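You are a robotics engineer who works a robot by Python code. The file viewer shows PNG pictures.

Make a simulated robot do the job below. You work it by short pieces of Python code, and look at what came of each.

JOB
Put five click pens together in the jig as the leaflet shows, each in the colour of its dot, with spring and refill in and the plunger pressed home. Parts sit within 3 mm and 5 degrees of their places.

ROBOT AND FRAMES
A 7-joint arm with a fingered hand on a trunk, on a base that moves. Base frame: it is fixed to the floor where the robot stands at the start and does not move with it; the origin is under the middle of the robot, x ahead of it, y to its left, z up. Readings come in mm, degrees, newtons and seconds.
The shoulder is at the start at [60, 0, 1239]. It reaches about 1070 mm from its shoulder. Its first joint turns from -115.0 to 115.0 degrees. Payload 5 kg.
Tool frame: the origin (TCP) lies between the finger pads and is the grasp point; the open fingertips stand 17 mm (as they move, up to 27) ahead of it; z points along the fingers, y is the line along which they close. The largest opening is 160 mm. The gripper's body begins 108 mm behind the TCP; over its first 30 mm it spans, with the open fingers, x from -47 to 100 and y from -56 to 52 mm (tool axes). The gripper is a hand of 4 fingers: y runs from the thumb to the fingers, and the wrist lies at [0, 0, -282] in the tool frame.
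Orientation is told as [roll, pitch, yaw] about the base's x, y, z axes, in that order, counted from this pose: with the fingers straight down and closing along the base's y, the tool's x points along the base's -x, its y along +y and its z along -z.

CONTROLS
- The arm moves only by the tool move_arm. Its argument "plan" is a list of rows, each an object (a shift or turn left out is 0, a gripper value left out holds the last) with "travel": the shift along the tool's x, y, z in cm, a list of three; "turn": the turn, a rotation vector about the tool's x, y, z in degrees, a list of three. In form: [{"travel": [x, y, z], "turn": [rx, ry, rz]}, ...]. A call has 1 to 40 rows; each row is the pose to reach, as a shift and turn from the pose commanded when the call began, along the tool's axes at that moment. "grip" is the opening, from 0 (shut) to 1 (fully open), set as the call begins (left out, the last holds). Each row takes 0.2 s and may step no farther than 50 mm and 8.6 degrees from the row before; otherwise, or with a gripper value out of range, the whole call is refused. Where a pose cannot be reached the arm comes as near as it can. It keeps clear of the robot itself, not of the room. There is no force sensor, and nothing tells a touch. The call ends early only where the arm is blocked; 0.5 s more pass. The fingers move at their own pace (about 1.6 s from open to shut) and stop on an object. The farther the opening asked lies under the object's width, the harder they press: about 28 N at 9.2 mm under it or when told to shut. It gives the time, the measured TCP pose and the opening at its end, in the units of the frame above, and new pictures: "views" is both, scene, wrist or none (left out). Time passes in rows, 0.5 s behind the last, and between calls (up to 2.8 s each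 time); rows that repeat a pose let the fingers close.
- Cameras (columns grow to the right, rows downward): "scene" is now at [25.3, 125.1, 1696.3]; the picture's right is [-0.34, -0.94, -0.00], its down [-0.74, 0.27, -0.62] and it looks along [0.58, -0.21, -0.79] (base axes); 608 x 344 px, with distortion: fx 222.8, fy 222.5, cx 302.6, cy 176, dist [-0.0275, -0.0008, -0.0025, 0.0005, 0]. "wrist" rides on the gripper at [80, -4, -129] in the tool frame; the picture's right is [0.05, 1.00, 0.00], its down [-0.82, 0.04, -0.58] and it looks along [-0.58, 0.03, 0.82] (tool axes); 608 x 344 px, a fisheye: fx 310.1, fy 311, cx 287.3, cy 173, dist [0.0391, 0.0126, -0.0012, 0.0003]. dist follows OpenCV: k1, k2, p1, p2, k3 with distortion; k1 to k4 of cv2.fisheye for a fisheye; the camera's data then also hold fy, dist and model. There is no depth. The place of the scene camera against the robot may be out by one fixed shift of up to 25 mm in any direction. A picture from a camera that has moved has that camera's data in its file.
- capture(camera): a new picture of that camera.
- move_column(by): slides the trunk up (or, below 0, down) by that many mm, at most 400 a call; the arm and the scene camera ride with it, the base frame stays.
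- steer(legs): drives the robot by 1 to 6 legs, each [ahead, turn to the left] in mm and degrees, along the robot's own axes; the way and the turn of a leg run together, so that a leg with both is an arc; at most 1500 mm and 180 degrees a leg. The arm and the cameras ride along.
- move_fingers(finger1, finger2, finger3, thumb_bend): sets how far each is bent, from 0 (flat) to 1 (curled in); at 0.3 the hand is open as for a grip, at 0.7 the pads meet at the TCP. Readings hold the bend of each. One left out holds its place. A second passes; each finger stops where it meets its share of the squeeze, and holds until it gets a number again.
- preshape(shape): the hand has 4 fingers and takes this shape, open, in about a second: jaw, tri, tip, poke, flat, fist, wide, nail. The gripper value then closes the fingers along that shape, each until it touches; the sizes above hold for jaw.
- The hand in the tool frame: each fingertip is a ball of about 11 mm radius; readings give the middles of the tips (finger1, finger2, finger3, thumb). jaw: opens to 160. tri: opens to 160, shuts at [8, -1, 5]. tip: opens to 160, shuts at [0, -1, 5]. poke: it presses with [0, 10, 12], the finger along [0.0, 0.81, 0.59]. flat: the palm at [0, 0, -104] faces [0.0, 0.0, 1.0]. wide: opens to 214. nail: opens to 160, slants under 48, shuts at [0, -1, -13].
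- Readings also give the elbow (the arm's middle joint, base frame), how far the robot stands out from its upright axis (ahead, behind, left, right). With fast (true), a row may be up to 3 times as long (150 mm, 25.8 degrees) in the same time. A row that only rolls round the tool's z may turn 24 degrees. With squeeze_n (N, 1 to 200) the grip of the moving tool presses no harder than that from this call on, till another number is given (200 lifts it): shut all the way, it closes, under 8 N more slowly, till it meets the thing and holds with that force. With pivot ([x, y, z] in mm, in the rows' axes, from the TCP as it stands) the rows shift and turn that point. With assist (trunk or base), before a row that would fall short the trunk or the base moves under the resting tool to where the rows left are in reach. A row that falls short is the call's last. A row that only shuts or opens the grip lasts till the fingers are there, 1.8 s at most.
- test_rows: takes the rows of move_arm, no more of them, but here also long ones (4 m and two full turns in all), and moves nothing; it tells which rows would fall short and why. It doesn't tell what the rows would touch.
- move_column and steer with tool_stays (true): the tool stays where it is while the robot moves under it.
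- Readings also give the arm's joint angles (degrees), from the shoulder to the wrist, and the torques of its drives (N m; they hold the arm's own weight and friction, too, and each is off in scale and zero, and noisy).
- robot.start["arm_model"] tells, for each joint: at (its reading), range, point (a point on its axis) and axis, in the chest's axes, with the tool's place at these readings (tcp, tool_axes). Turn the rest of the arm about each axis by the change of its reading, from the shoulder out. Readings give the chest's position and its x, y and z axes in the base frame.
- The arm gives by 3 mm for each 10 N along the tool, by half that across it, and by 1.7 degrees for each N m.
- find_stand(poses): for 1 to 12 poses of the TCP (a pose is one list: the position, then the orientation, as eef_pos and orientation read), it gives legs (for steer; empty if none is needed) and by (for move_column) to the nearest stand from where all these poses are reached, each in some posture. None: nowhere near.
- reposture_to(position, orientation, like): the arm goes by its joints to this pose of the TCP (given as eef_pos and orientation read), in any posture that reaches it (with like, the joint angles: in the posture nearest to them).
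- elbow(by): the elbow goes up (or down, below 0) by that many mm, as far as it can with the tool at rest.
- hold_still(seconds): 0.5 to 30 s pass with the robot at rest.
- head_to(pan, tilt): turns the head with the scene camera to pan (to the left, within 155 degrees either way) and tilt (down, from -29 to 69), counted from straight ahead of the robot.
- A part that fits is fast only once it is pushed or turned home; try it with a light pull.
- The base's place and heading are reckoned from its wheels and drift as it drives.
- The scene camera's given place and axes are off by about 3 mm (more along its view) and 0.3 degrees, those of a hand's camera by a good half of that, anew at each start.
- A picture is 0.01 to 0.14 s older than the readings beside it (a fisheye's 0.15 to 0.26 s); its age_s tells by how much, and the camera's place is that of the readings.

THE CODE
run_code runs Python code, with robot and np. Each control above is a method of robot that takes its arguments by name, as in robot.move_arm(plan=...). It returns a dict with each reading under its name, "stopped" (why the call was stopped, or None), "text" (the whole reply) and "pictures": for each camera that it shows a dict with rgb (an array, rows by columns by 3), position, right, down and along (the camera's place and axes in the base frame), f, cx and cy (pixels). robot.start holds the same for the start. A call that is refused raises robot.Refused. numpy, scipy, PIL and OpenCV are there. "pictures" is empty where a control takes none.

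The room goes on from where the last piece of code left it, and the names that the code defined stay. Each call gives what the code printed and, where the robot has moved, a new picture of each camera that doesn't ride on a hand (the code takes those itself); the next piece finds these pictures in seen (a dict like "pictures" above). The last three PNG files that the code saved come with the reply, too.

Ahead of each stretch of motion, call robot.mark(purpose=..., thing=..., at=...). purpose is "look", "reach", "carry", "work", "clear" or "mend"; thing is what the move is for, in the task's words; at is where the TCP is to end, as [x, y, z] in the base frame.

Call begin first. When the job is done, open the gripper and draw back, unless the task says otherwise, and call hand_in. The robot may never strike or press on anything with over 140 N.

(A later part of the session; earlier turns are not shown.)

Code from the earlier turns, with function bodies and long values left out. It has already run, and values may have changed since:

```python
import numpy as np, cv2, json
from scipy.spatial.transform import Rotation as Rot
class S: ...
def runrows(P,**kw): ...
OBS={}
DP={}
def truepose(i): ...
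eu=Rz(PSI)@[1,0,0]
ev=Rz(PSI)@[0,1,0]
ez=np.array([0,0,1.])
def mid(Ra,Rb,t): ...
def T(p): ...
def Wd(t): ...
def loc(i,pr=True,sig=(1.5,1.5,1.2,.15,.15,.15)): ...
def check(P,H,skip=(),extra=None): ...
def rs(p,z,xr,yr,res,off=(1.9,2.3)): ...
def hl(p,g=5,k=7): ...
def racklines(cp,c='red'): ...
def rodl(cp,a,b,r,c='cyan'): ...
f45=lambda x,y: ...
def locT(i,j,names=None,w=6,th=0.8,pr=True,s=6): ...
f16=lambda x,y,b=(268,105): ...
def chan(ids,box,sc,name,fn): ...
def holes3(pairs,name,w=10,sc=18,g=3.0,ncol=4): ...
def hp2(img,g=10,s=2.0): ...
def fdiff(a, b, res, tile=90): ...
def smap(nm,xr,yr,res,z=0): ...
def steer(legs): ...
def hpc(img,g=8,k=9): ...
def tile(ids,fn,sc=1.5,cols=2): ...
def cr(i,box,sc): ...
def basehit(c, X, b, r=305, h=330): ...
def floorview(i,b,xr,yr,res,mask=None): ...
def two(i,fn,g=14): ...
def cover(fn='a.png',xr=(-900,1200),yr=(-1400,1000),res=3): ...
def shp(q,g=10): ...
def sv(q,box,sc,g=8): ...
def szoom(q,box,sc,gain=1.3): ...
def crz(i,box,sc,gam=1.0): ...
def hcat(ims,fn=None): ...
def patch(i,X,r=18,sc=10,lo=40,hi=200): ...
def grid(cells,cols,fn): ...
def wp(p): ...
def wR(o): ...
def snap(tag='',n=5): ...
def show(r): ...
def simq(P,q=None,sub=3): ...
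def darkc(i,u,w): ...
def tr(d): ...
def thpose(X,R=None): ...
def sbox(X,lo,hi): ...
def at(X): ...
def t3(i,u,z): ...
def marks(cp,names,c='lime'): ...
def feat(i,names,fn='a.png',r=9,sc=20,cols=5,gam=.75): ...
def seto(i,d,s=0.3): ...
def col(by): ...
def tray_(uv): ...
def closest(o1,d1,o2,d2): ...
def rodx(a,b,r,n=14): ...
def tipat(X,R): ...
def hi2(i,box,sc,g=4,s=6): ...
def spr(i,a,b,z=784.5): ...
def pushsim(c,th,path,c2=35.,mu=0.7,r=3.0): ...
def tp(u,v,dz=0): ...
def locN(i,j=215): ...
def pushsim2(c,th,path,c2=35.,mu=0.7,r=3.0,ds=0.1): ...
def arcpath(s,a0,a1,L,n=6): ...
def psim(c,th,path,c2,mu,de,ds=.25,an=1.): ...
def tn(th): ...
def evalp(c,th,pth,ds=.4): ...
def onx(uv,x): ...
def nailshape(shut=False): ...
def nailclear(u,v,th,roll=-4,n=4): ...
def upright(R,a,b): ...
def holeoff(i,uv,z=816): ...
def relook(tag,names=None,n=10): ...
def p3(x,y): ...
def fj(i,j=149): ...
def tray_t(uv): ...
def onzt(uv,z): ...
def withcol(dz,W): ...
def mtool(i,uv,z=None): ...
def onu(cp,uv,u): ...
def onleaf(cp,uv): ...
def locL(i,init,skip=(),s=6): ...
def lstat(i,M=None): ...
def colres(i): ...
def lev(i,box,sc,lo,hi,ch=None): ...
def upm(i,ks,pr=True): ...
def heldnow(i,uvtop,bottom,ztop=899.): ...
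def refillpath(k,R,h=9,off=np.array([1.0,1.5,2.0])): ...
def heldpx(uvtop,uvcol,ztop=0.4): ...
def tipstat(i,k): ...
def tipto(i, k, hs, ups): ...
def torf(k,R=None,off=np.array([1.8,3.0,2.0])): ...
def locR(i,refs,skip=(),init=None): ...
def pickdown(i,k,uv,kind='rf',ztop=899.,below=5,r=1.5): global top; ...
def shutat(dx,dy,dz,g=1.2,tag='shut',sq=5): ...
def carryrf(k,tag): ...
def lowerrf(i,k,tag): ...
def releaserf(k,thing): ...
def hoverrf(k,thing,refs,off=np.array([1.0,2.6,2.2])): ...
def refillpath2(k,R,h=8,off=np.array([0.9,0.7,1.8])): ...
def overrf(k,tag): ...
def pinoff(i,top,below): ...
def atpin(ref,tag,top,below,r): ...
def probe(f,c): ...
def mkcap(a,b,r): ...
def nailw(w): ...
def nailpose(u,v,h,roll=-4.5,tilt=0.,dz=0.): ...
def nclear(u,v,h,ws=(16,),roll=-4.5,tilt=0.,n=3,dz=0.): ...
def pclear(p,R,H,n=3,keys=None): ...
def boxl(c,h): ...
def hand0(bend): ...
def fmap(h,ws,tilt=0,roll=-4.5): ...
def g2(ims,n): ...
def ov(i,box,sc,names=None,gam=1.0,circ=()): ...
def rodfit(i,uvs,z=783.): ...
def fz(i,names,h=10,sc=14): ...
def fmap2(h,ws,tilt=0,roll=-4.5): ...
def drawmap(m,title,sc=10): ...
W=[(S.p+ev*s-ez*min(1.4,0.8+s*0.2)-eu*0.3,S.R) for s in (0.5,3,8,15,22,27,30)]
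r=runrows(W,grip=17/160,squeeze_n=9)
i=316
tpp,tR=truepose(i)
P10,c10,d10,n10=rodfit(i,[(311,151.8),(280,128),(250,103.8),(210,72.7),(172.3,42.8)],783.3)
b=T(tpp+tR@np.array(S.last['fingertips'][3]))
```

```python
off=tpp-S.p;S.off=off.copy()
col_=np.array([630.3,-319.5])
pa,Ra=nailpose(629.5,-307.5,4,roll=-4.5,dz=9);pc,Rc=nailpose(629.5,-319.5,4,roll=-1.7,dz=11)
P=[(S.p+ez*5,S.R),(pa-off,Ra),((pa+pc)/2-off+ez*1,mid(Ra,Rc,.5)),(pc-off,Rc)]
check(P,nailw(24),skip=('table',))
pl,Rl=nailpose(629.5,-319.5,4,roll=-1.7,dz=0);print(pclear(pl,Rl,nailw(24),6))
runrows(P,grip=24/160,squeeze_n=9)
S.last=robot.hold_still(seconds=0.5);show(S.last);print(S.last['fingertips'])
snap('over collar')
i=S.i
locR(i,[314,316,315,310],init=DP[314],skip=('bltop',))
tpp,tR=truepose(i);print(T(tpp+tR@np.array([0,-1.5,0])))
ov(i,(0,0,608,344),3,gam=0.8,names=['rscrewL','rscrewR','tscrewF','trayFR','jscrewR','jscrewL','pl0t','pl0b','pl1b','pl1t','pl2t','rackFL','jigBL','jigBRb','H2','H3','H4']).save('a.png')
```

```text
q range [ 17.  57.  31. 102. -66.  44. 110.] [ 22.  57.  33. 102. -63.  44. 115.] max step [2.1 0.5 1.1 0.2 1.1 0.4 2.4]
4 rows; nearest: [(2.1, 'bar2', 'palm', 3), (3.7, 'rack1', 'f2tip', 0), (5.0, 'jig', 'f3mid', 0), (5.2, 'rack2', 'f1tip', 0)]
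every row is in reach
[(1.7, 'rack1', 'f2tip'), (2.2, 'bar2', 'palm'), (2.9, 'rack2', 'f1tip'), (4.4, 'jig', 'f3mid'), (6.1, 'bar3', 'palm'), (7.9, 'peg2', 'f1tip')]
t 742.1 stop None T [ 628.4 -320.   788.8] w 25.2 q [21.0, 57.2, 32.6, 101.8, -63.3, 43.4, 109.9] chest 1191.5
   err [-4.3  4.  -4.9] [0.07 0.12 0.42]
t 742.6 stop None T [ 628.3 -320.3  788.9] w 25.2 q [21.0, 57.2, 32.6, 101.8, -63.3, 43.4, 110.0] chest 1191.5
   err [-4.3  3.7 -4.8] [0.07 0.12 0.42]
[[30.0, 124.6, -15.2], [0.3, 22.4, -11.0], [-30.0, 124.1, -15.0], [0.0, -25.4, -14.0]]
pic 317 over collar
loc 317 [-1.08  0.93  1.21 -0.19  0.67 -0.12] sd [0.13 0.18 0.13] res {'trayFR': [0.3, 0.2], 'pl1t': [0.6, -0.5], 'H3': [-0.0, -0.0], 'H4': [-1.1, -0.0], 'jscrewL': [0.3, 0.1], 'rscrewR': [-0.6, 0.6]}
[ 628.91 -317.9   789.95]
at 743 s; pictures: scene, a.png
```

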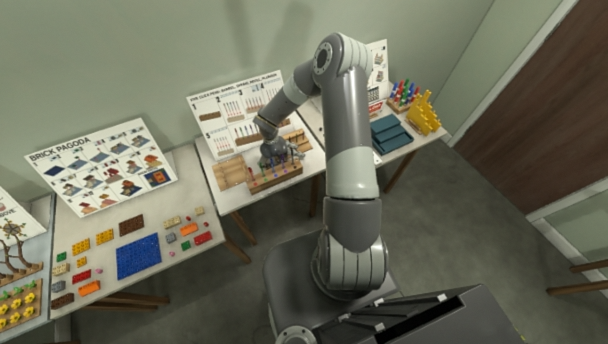

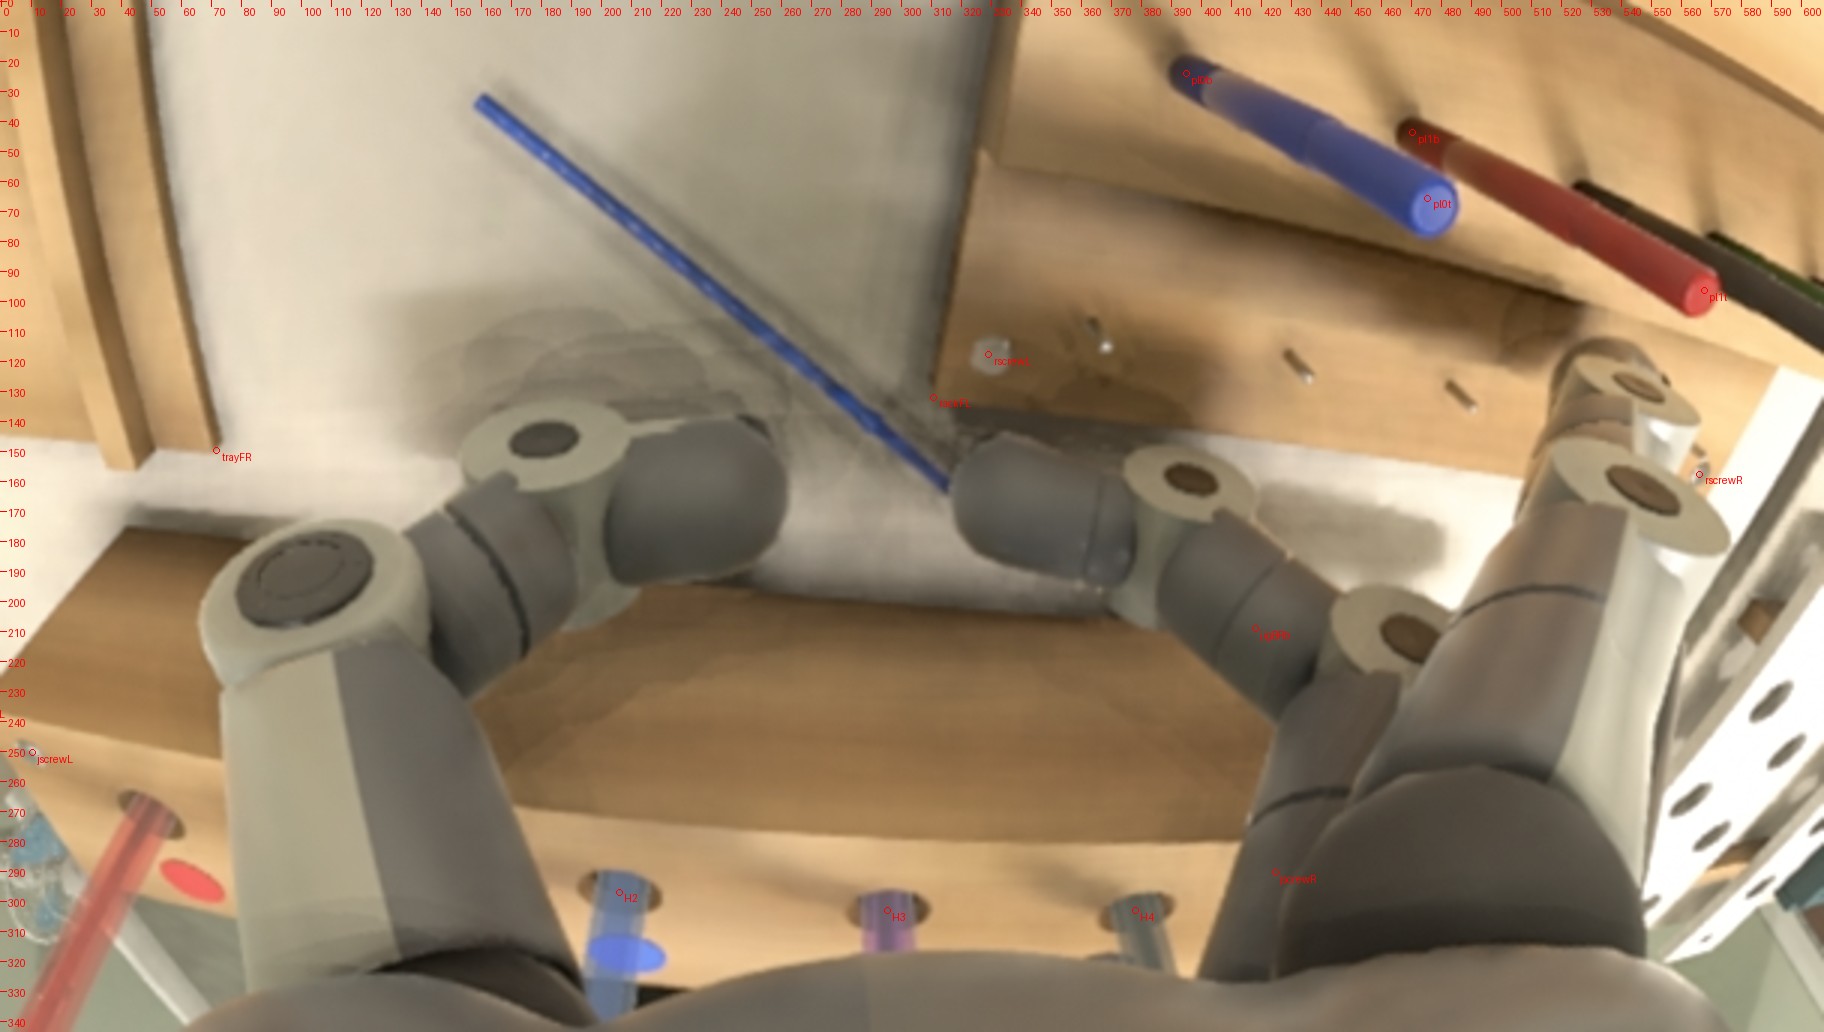

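```python
i=317
OBS[(i,'pl0t')]=(477.3,68.5,0.7);OBS[(i,'rscrewL')]=(329.8,118.3,0.7)
loc(i,sig=(2.5,2.5,2,.3,.3,.3))
tpp,tR=truepose(i);print(T(tpp+tR@np.array([0,-1.5,0])),np.degrees(Rot.from_matrix(tR@S.R.T).as_rotvec()).round(2))
P11,c11,d11,n11=rodfit(i,[(314,161.5),(290,140.3),(250,106.3),(200,65.3),(159,32.7)],783.4)
dz=T(tpp+tR@np.array([0,-1.5,0]))[2]-781.5
print([(tR.T@(Wd([*x,783.7])-tpp+ez*dz)).round(1) for x in P11],'tip',P11[-1]-d11*111.6)
for nm,pt in (('thumb nail',(0,-16,0)),('f2 nail',(0,13,0))):
    for x in (-7,7): print(nm,x,((T(tpp+tR@(np.array(pt)+[x,0,0]))[:2]-c11)@n11).round(1))
print(pclear(tpp-ez*dz,tR,nailw(24),6))
ov(i,(240,115,380,200),12,gam=0.6).save('b.png')
```

```text
loc 317 [-1.11  1.13  1.21 -0.28  0.68 -0.04] sd [0.15 0.16 0.16] res {'trayFR': [0.3, 0.2], 'pl1t': [1.0, 0.1], 'H3': [0.3, -0.0], 'H4': [-0.9, -0.1], 'jscrewL': [0.3, 0.3], 'rscrewR': [-0.8, 0.7], 'pl0t': [-0.7, -2.2], 'rscrewL': [-0.3, -0.4]}
[ 628.92 -317.7   789.95] [-0.24  0.72  0.31]
[[620.5, -333.3], [632.0, -318.8], [648.6, -297.2], [667.1, -272.8], [681.5, -253.6]] heading 52.6 res [-0.21  0.09  0.21  0.07 -0.17] len 100.4
[array([-9.6, 13.5, -1.6]), array([ 2.9, -0.1, -2.2]), array([ 21.1, -20.3,  -3.1]), array([ 41.4, -43.3,  -4. ]), array([ 57.2, -61.4,  -4.8])] tip [ 613.75 -342.23]
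thumb nail -7 -17.9
thumb nail 7 -7.4
f2 nail -7 1.4
f2 nail 7 11.9
[(1.9, 'rack1', 'f2tip'), (2.6, 'rack2', 'f1tip'), (3.0, 'bar2', 'palm'), (5.0, 'jig', 'f3mid'), (6.9, 'peg2', 'f1tip'), (7.7, 'bar3', 'palm')]
at 743 s; pictures: b.png
```

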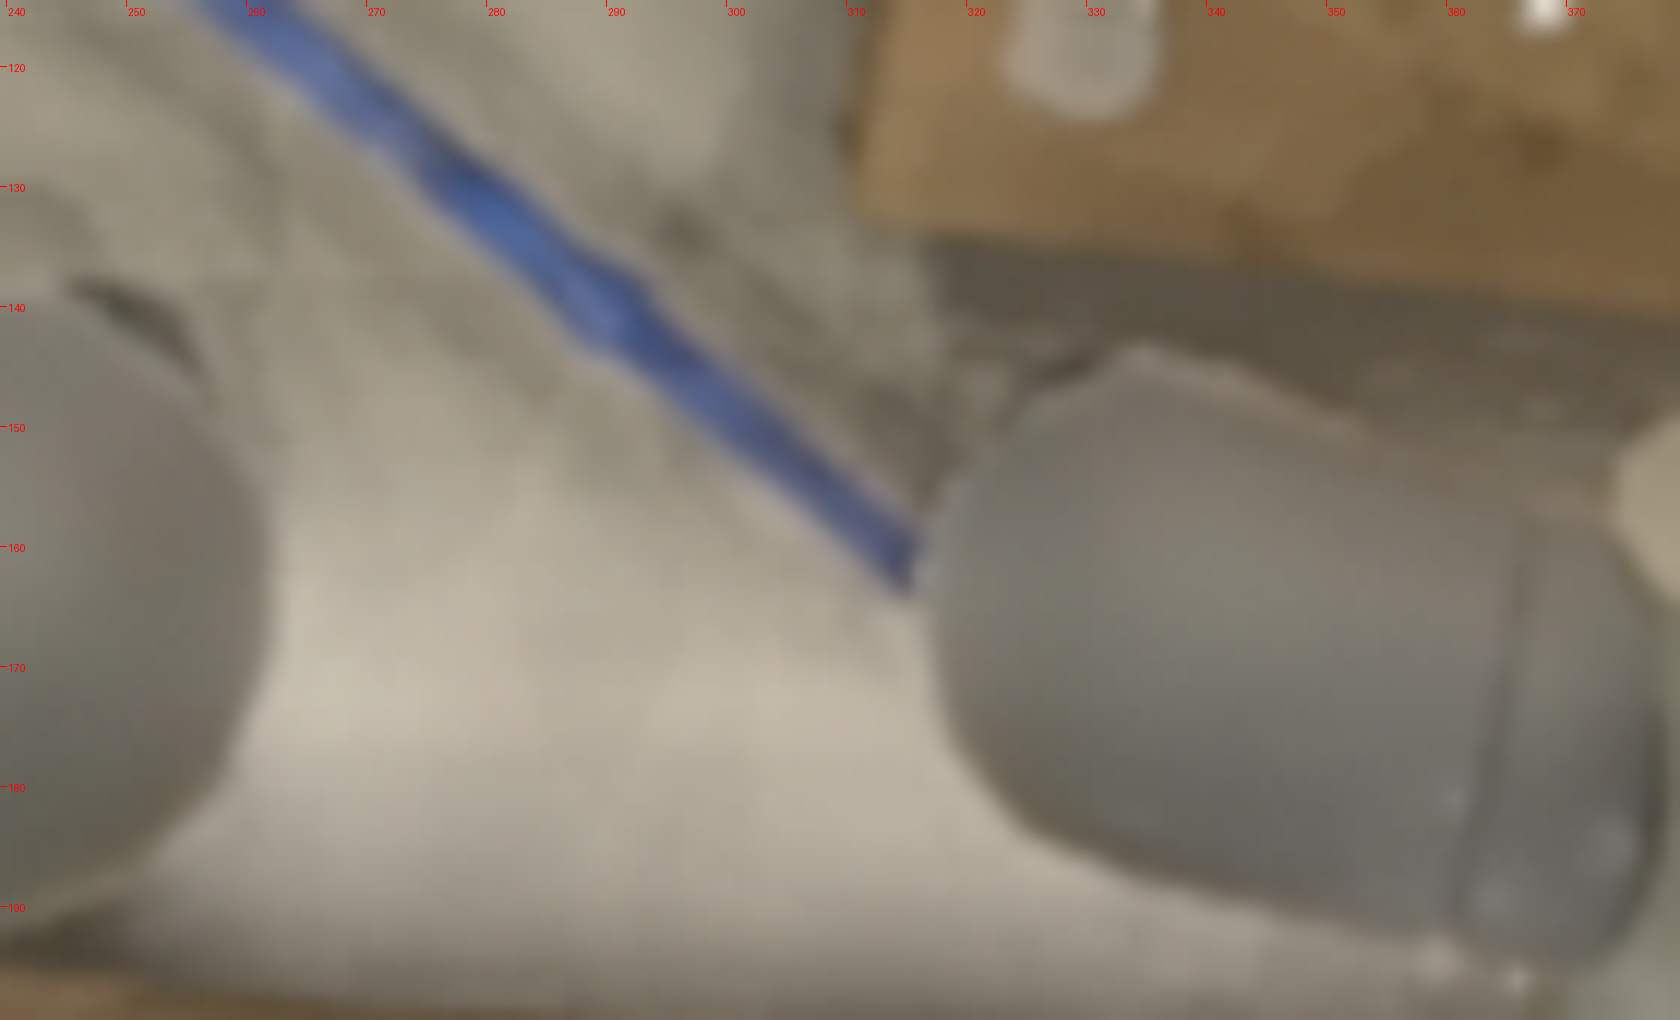

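```python
runrows([(S.p-ev*2.3-ez*2,S.R)])
S.last=robot.hold_still(seconds=0.5)
snap('over collar b');i=S.i
locR(i,[317],init=DP[317])
tpp,tR=truepose(i);c_=T(tpp+tR@np.array([0,-1.5,0]));print(c_,(c_[:2]-c11)@n11)
dz=c_[2]-779.5
print(pclear(tpp-ez*dz,tR,nailw(24),5))
if abs((c_[:2]-c11)@n11+0.7)<2.0 and c_[0]<630.3:
    col(-dz)
    S.last=robot.hold_still(seconds=0.5);show(S.last);print(S.last['fingertips'],S.last['joint torques'])
    snap('collar landed');i=S.i
    locR(i,[i-1,317,315],init=DP[i-1])
    tpp,tR=truepose(i);print(T(tpp+tR@np.array([0,-1.5,0])),np.degrees(Rot.from_matrix(tR@S.R.T).as_rotvec()).round(2))
ov(i,(210,100,380,200),10,gam=0.6).save('b.png')
```

```text
t 743.1 stop None T [ 627.  -323.7  786.5] w 25.2 q [21.2, 57.4, 32.4, 101.8, -63.3, 43.1, 109.8] chest 1191.5
   err [-5.4  2.4 -5.2] [0.07 0.12 0.42]
pic 318 over collar b
loc 318 [ 0.93  0.86  0.89 -0.24  0.76 -0.01] sd [0.17 0.18 0.18] res {'trayFR': [0.4, 1.0], 'pl1t': [1.2, 0.5], 'H3': [0.6, -0.1], 'H4': [-0.9, -0.2], 'rscrewR': [-0.8, 0.6], 'pl0t': [-0.3, -1.2]}
[ 628.57 -320.69  787.81] -1.4718163687908161
[(0.1, 'rack1', 'f1tip'), (3.0, 'rack2', 'f1tip'), (3.1, 'bar2', 'palm'), (4.5, 'jig', 'f3mid'), (6.7, 'bar3', 'palm')]
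t 744.3 stop None T [ 627.8 -324.1  779.5] w 25.5 q [21.6, 57.6, 32.9, 101.8, -64.1, 43.5, 110.2] chest 1181.8
   err [-4.5  2.2 -3.9] [0.1  0.02 0.32]
t 744.9 stop None T [ 628.  -323.9  779.6] w 25.2 q [21.6, 57.6, 32.9, 101.8, -64.1, 43.5, 110.2] chest 1181.9
   err [-4.4  2.4 -3.8] [0.1  0.03 0.42]
[[30.0, 124.6, -15.2], [0.3, 22.4, -11.0], [-30.0, 124.1, -15.0], [0.0, -25.4, -14.0]] [0.87, -24.47, 6.6, -5.41, -0.09, -0.14, 0.07]
pic 319 collar landed
loc 319 [-0.11  1.64  0.86 -0.29  0.64 -0.13] sd [0.18 0.26 0.2 ] res {'trayFR': [1.0, 0.9], 'pl1t': [0.7, 0.4], 'H4': [-0.8, -0.2], 'rscrewR': [-0.9, 0.3], 'pl0t': [-0.1, -0.9]}
[ 628.38 -320.51  780.3 ] [-0.37  0.69  0.23]
at 745 s; pictures: scene, b.png
```

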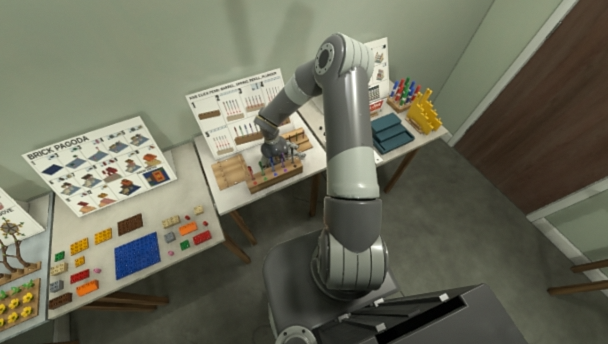

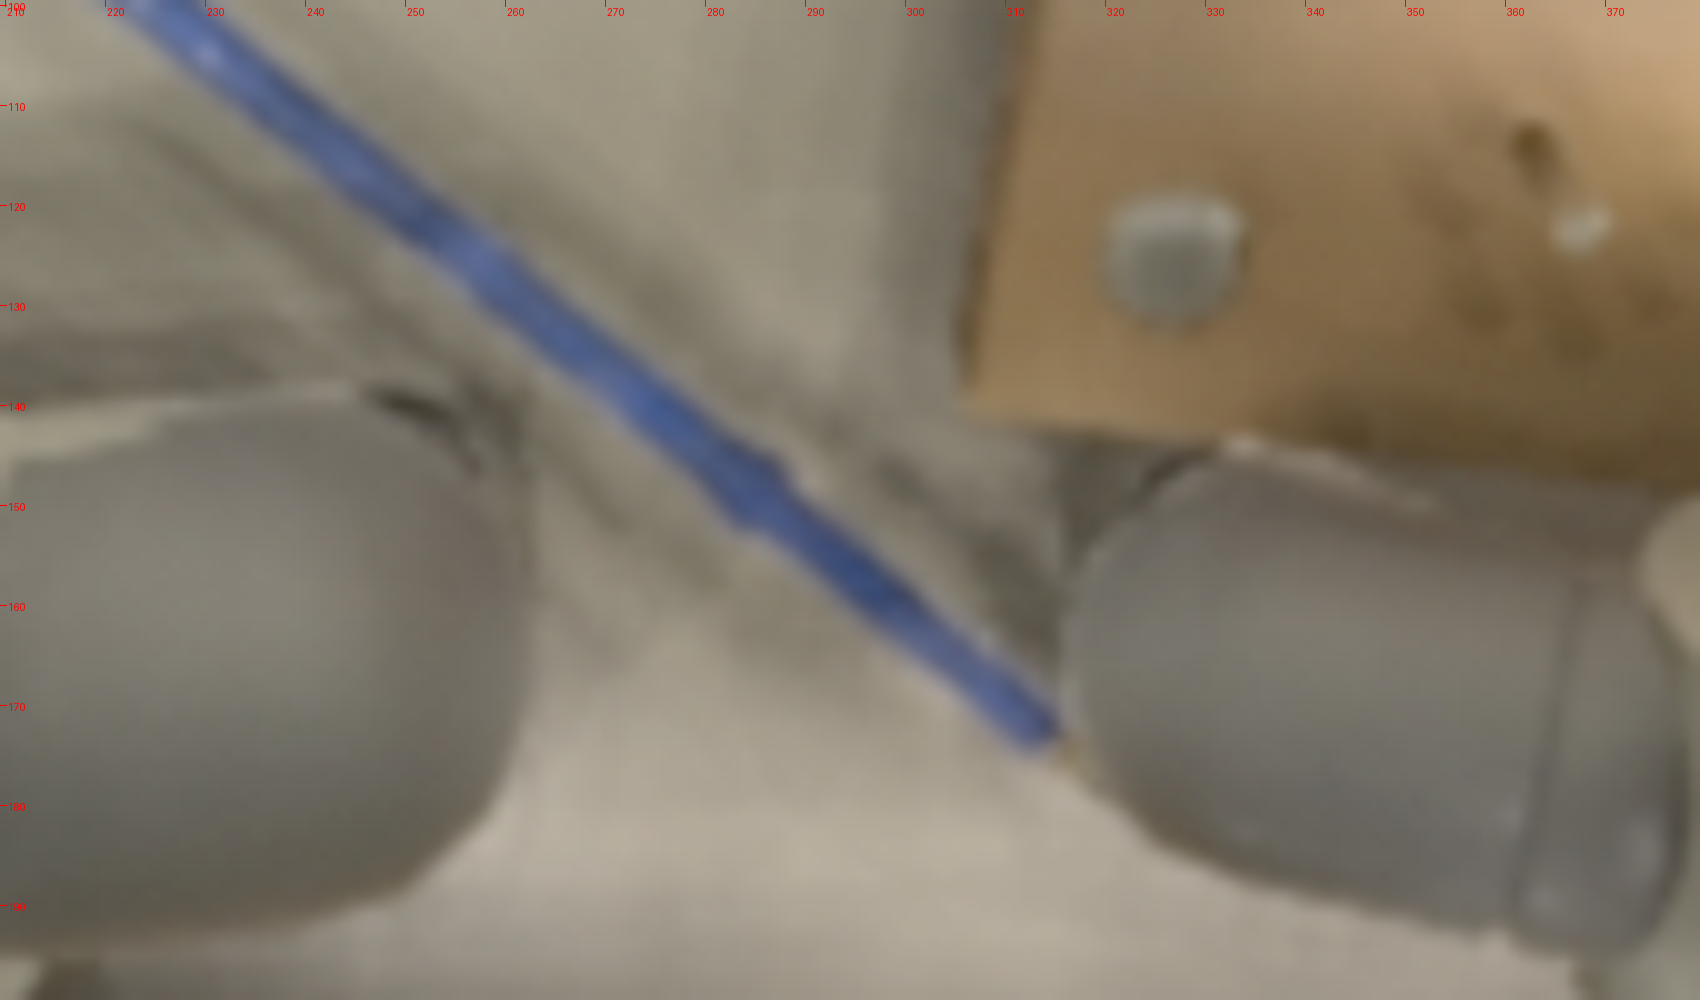

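```python
col(-2)
S.last=robot.hold_still(seconds=0.5);show(S.last);print(S.last['fingertips'],S.last['joint torques'])
snap('collar landed b');i=S.i
locR(i,[319,318,317],init=DP[319])
tpp,tR=truepose(i);print(T(tpp+tR@np.array([0,-1.5,0])),np.degrees(Rot.from_matrix(tR@S.R.T).as_rotvec()).round(2))
ov(i,(210,100,380,200),10,gam=0.6).save('b.png')
```

```text
t 745.3 stop None T [ 628.7 -322.4  779.4] w 24.1 q [21.6, 57.6, 33.0, 101.8, -64.0, 43.4, 110.1] chest 1182.0
   err [-3.9  4.  -2. ] [0.19 0.05 0.42]
t 745.8 stop None T [ 628.7 -322.4  779.4] w 24.1 q [21.7, 57.6, 33.0, 101.8, -64.0, 43.4, 110.1] chest 1181.9
   err [-3.9  4.  -2. ] [0.19 0.05 0.42]
[[30.0, 124.6, -15.2], [0.3, 22.4, -11.0], [-30.0, 124.1, -15.0], [-0.4, -24.7, -13.5]] [0.54, -23.96, 4.87, -6.25, -0.25, -0.18, 0.18]
pic 320 collar landed b
loc 320 [-0.11  1.72  0.99 -0.27  0.6  -0.08] sd [0.17 0.27 0.2 ] res {'trayFR': [1.1, 0.7], 'pl1t': [0.7, 0.4], 'H4': [-0.7, -0.1], 'rscrewR': [-0.9, 0.2], 'pl0t': [-0.1, -0.9]}
[ 628.42 -319.97  780.48] [-0.27  0.64  0.29]
at 746 s; pictures: scene, b.png
```

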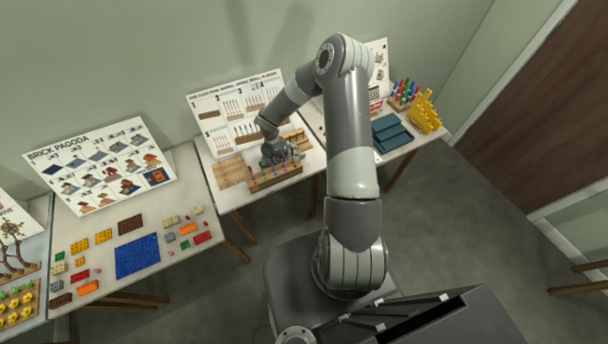

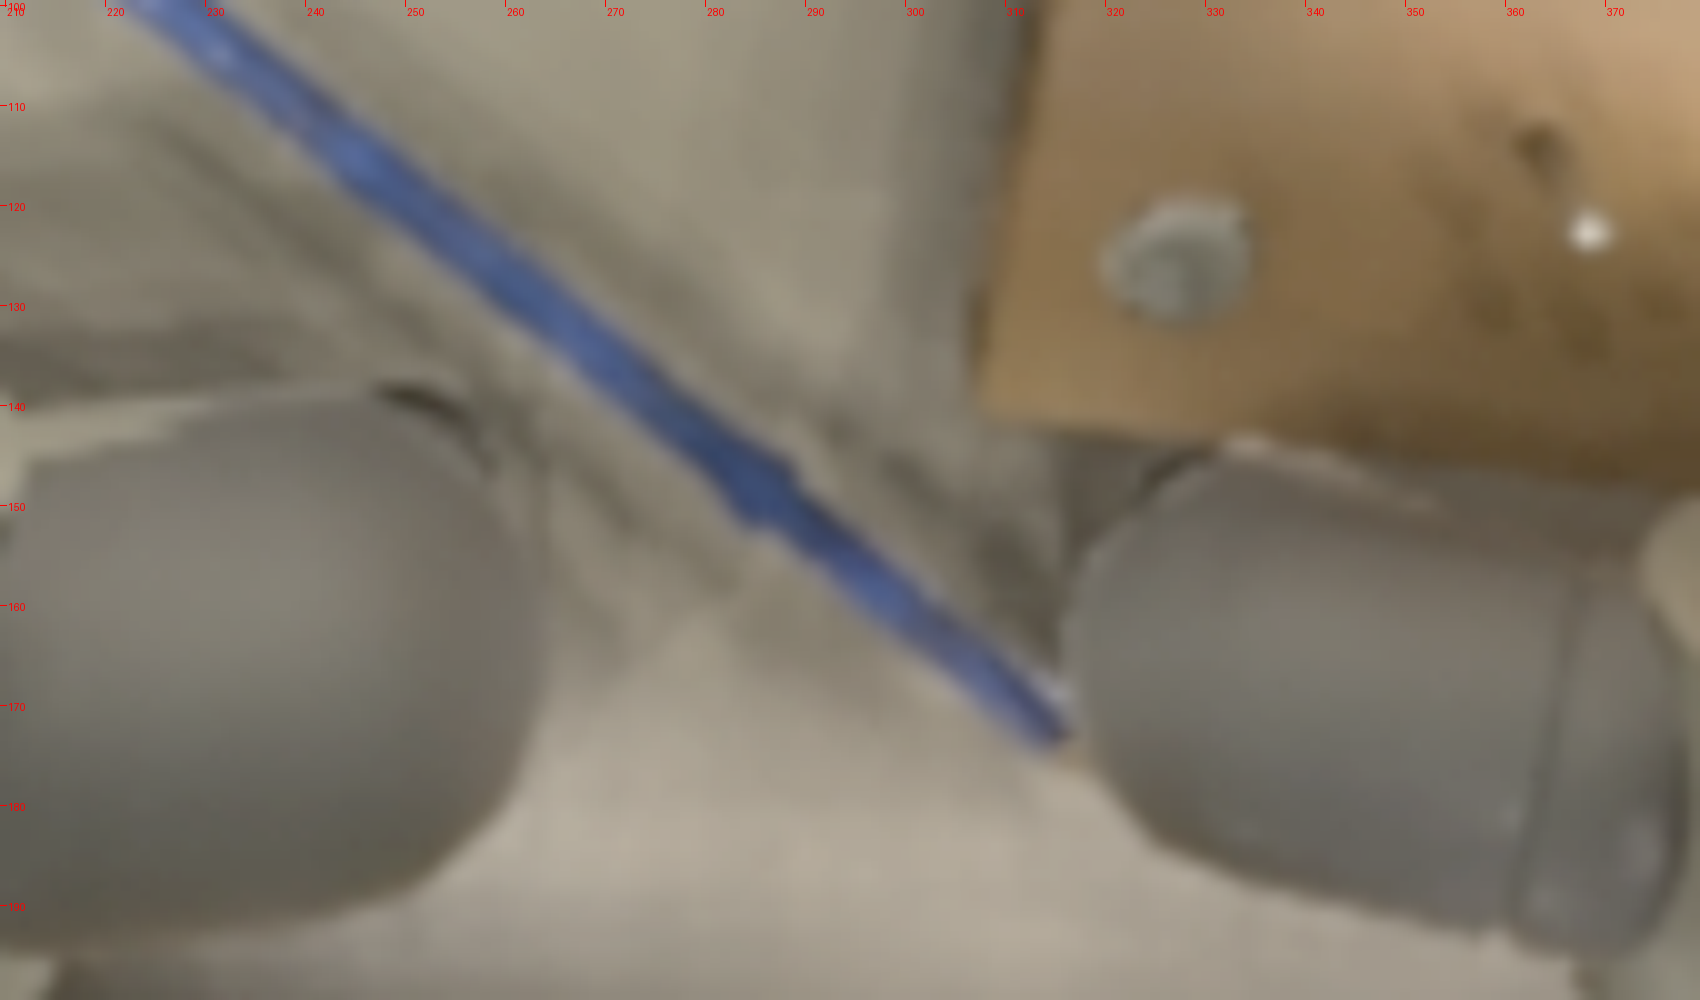

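```python
r=runrows([(S.p-ez*s,S.R) for s in (0.6,1.2,1.5,1.5)],grip=6/160,squeeze_n=9);print(r['fingertips'],r['joint torques'])
S.last=robot.hold_still(seconds=0.5);show(S.last);print(S.last['fingertips'],S.last['joint torques'])
snap('collar w6');i=S.i
locR(i,[320,319,317],init=DP[320])
tpp,tR=truepose(i);print(T(tpp+tR@np.array([0,-1.5,0])),np.degrees(Rot.from_matrix(tR@S.R.T).as_rotvec()).round(2))
ov(i,(150,0,430,240),6,gam=0.7).save('b.png')
```

```text
t 747.7 stop None T [ 628.9 -322.6  778.2] w 4.9 q [21.3, 57.6, 32.7, 101.8, -64.2, 43.2, 110.6] chest 1181.9
   err [-3.7  3.8 -1.7] [-0.07 -0.12  0.32]
[[30.6, 125.8, -16.8], [-0.6, 12.2, -12.2], [-29.3, 124.1, -15.1], [-0.1, -14.5, -15.5]] [1.53, -19.74, 4.8, -6.22, -0.22, -0.03, 0.17]
t 748.2 stop None T [ 628.8 -322.9  778.6] w 5.5 q [21.5, 57.6, 32.8, 101.8, -64.1, 43.2, 110.4] chest 1181.9
   err [-3.7  3.5 -1.3] [0.   0.   0.42]
[[30.7, 125.6, -14.5], [0.0, 12.6, -12.4], [-29.3, 124.1, -15.1], [-0.5, -13.5, -14.1]] [1.33, -21.24, 4.78, -4.49, -0.11, -0.09, 0.22]
pic 321 collar w6
loc 321 [ 1.26  2.31  0.49 -0.33  0.58 -0.06] sd [0.17 0.31 0.21] res {'trayFR': [1.2, 0.8], 'pl1t': [0.6, 0.5], 'H4': [-1.1, -0.1], 'rscrewR': [-0.8, 0.1], 'pl0t': [-0.0, -0.9]}
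[ 628.75 -319.45  779.58] [-0.32  0.47  0.34]
at 748 s; pictures: scene, b.png
```

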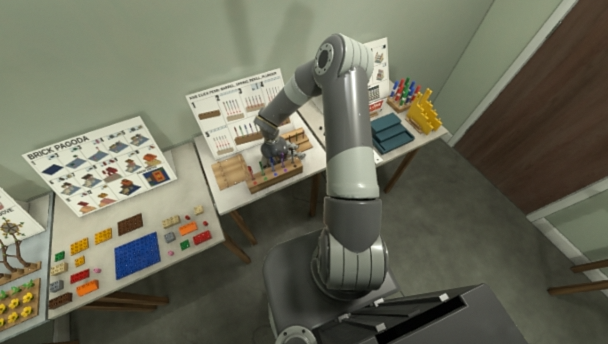

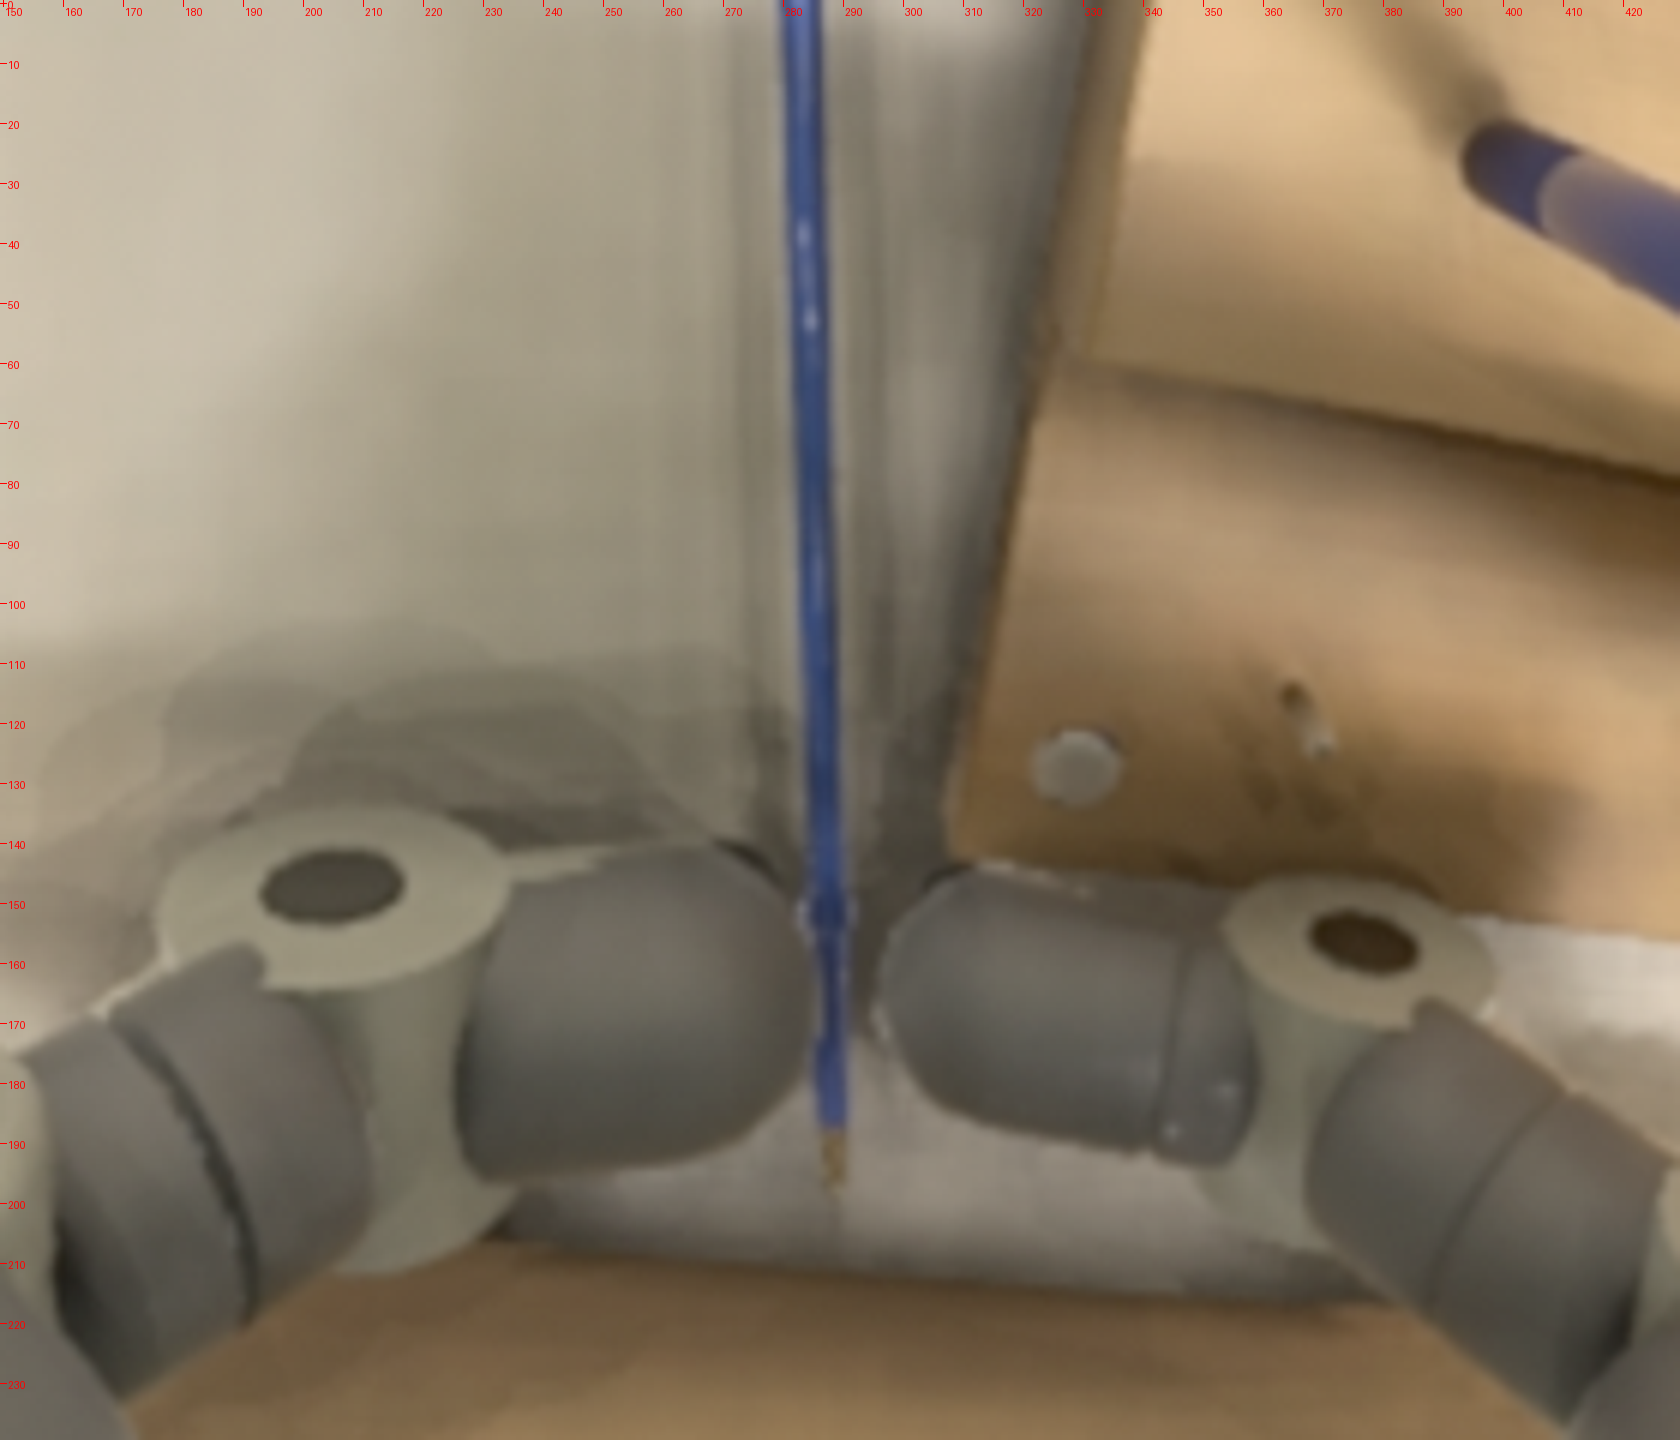

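```python
r=runrows([(S.p,S.R)]*4,grip=0.0,squeeze_n=9);print(r['fingertips'],r['joint torques'])
snap('collar shut');i=S.i
locR(i,[321,320],init=DP[321])
tpp,tR=truepose(i);print(T(tpp+tR@np.array([0,-1.5,0])),np.degrees(Rot.from_matrix(tR@S.R.T).as_rotvec()).round(2))
hcat([ov(321,(235,90,345,220),8,gam=0.7),ov(i,(235,90,345,220),8,gam=0.7)]).save('b.png')
ov(i,(150,0,430,240),5,gam=0.7).save('a.png')
```

```text
t 749.5 stop None T [ 628.6 -323.7  778.7] w 0.0 q [20.7, 57.4, 32.2, 101.9, -64.8, 43.2, 111.4] chest 1181.9
   err [-3.8  2.7 -1.2] [-0.82 -0.42  0.32]
[[29.2, 122.4, -12.7], [-0.5, 6.7, -12.6], [-30.0, 112.8, -5.4], [0.8, -12.1, -15.0]] [-0.28, -20.66, 6.25, -5.21, 0.42, -0.53, 0.26]
pic 322 collar shut
loc 322 [-0.34  1.96 -1.19 -0.03  0.76  0.01] sd [0.18 0.27 0.19] res {'trayFR': [0.9, 1.1], 'pl1t': [0.6, 0.3], 'H4': [-0.9, -0.2], 'rscrewR': [-0.9, 0.2], 'pl0t': [-0.0, -0.7]}
[ 628.89 -319.56  779.3 ] [-0.79  0.3   0.33]
at 750 s; pictures: scene, b.png, a.png
```

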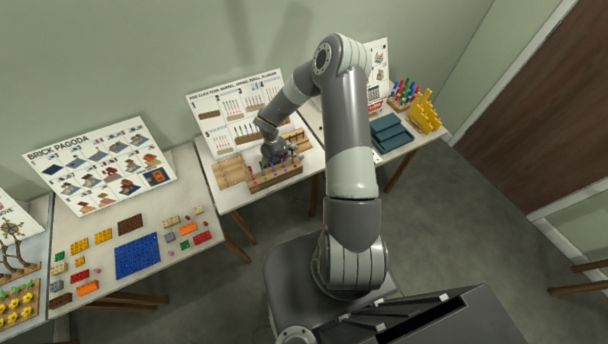

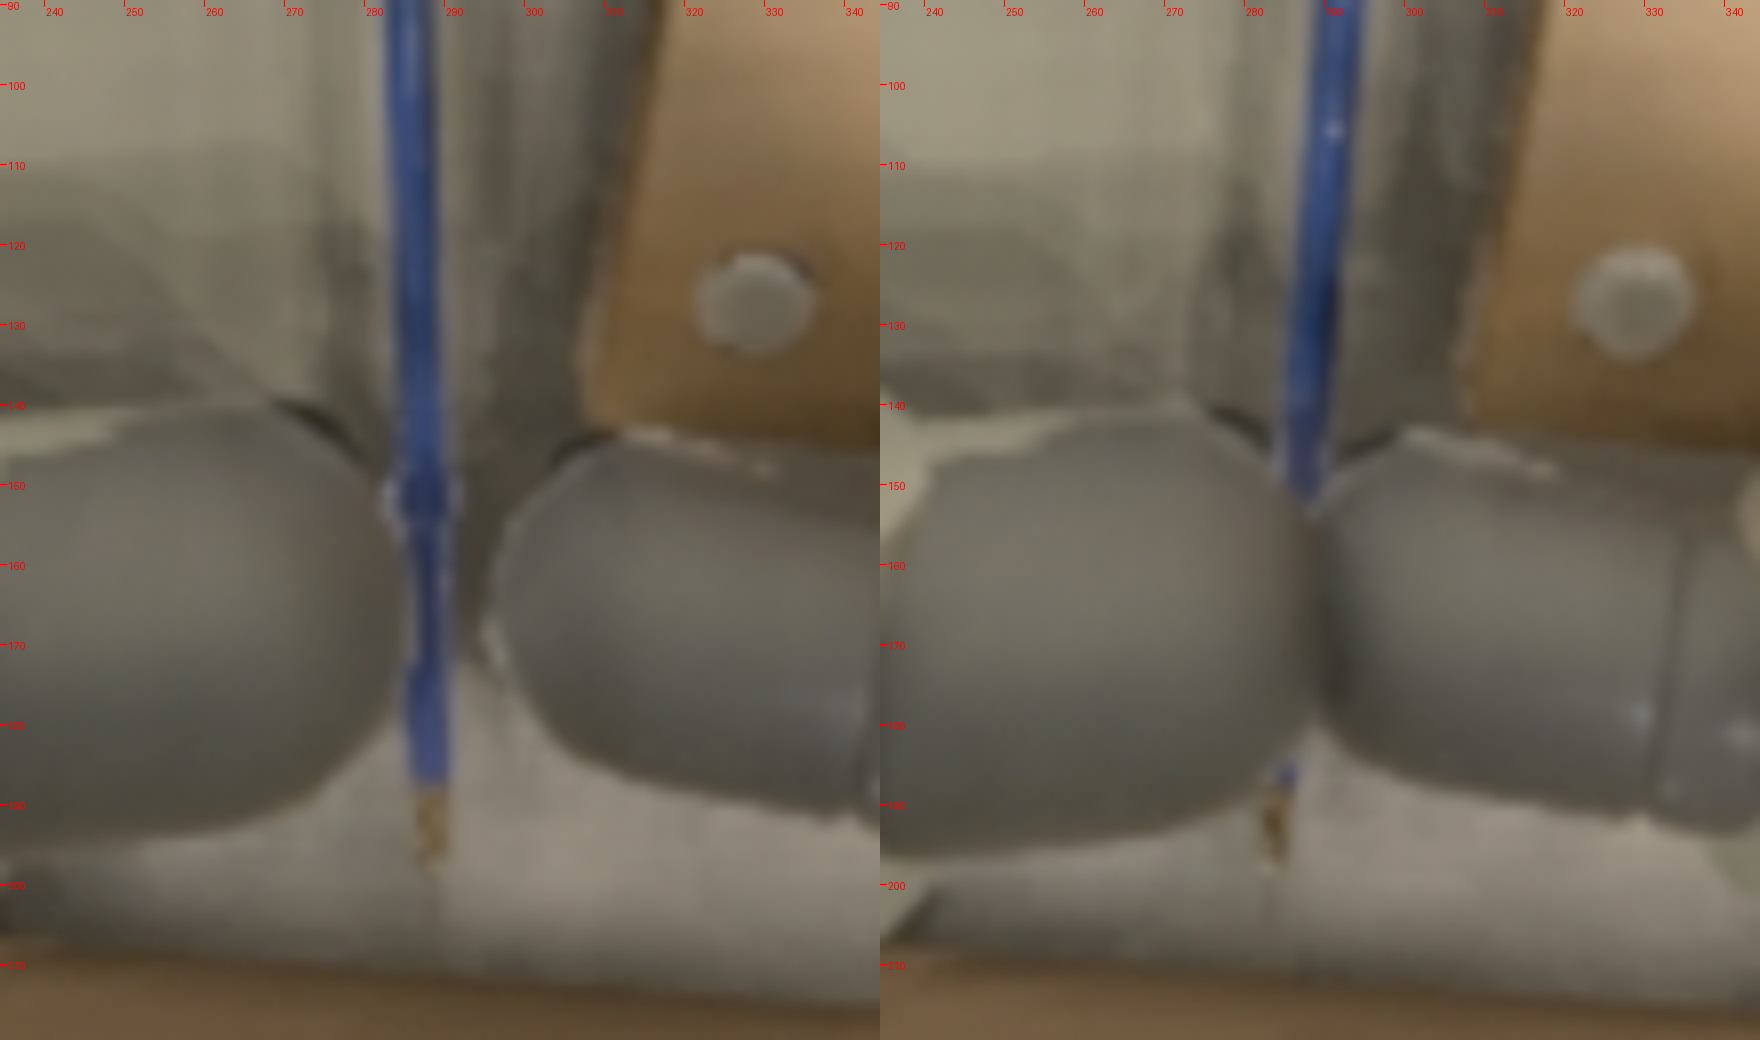

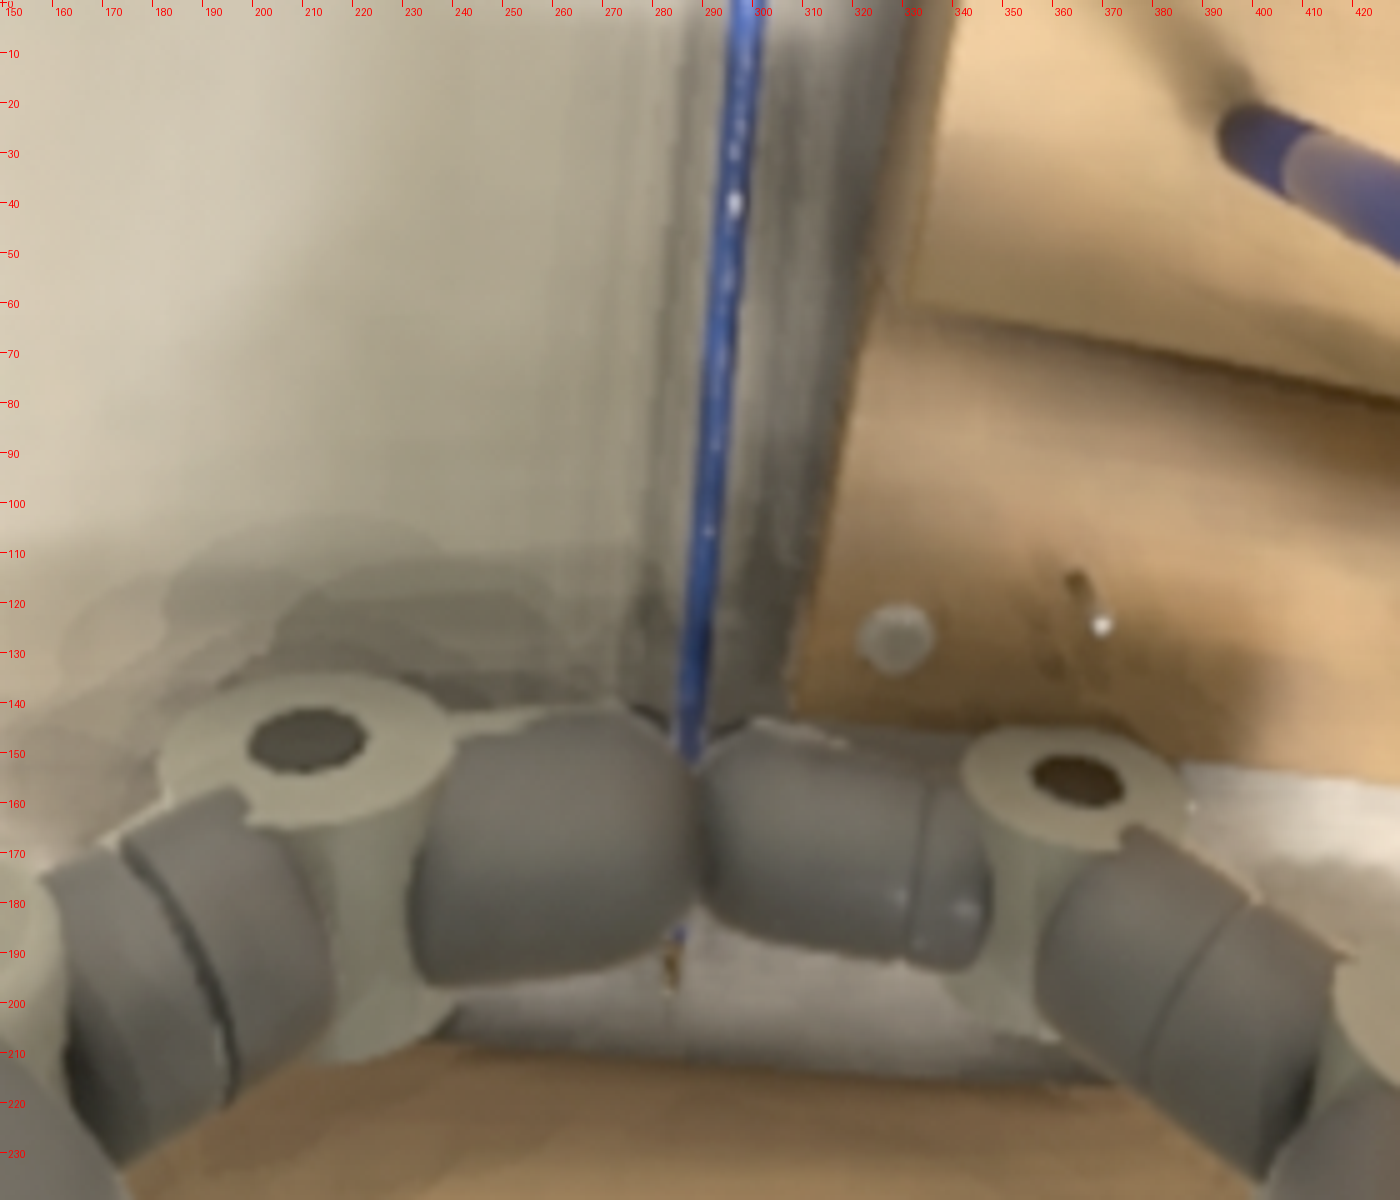

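```python
r=runrows([(S.p+ez*s,S.R) for s in (0,0,2,6,13,21,28)],grip=0.0,squeeze_n=13);print(r['fingertips'],r['joint torques'])
S.last=robot.hold_still(seconds=0.5);show(S.last);print(S.last['fingertips'],S.last['joint torques'])
snap('collar lifted');i=S.i
hcat([ov(322,(235,90,345,220),8,gam=0.7),ov(i,(235,90,345,220),8,gam=0.7)]).save('b.png')
ov(i,(0,0,608,344),3,gam=0.8).save('a.png')
```

```text
t 751.4 stop None T [ 627.9 -324.9  802.8] w 0.0 q [22.6, 54.8, 34.1, 102.9, -62.2, 45.1, 107.9] chest 1181.8
   err [-4.3  1.4 -5.1] [-0.1  -0.02  0.32]
[[30.1, 106.8, -0.6], [0.4, 8.1, -11.8], [-30.0, 112.8, -5.4], [0.2, -10.7, -13.5]] [1.59, -24.69, 6.16, -6.76, -0.06, 0.05, 0.13]
t 752.0 stop None T [ 629.  -324.4  802.3] w 0.0 q [22.5, 54.8, 34.1, 102.8, -62.2, 45.2, 107.9] chest 1181.9
   err [-3.3  2.1 -5.6] [-0.12  0.07  0.32]
[[29.7, 102.9, 0.0], [0.4, 8.1, -11.8], [-30.0, 111.9, -3.7], [0.2, -10.7, -13.5]] [0.55, -23.82, 6.6, -7.17, -0.02, 0.03, 0.1]
pic 323 collar lifted
at 752 s; pictures: scene, b.png, a.png
```

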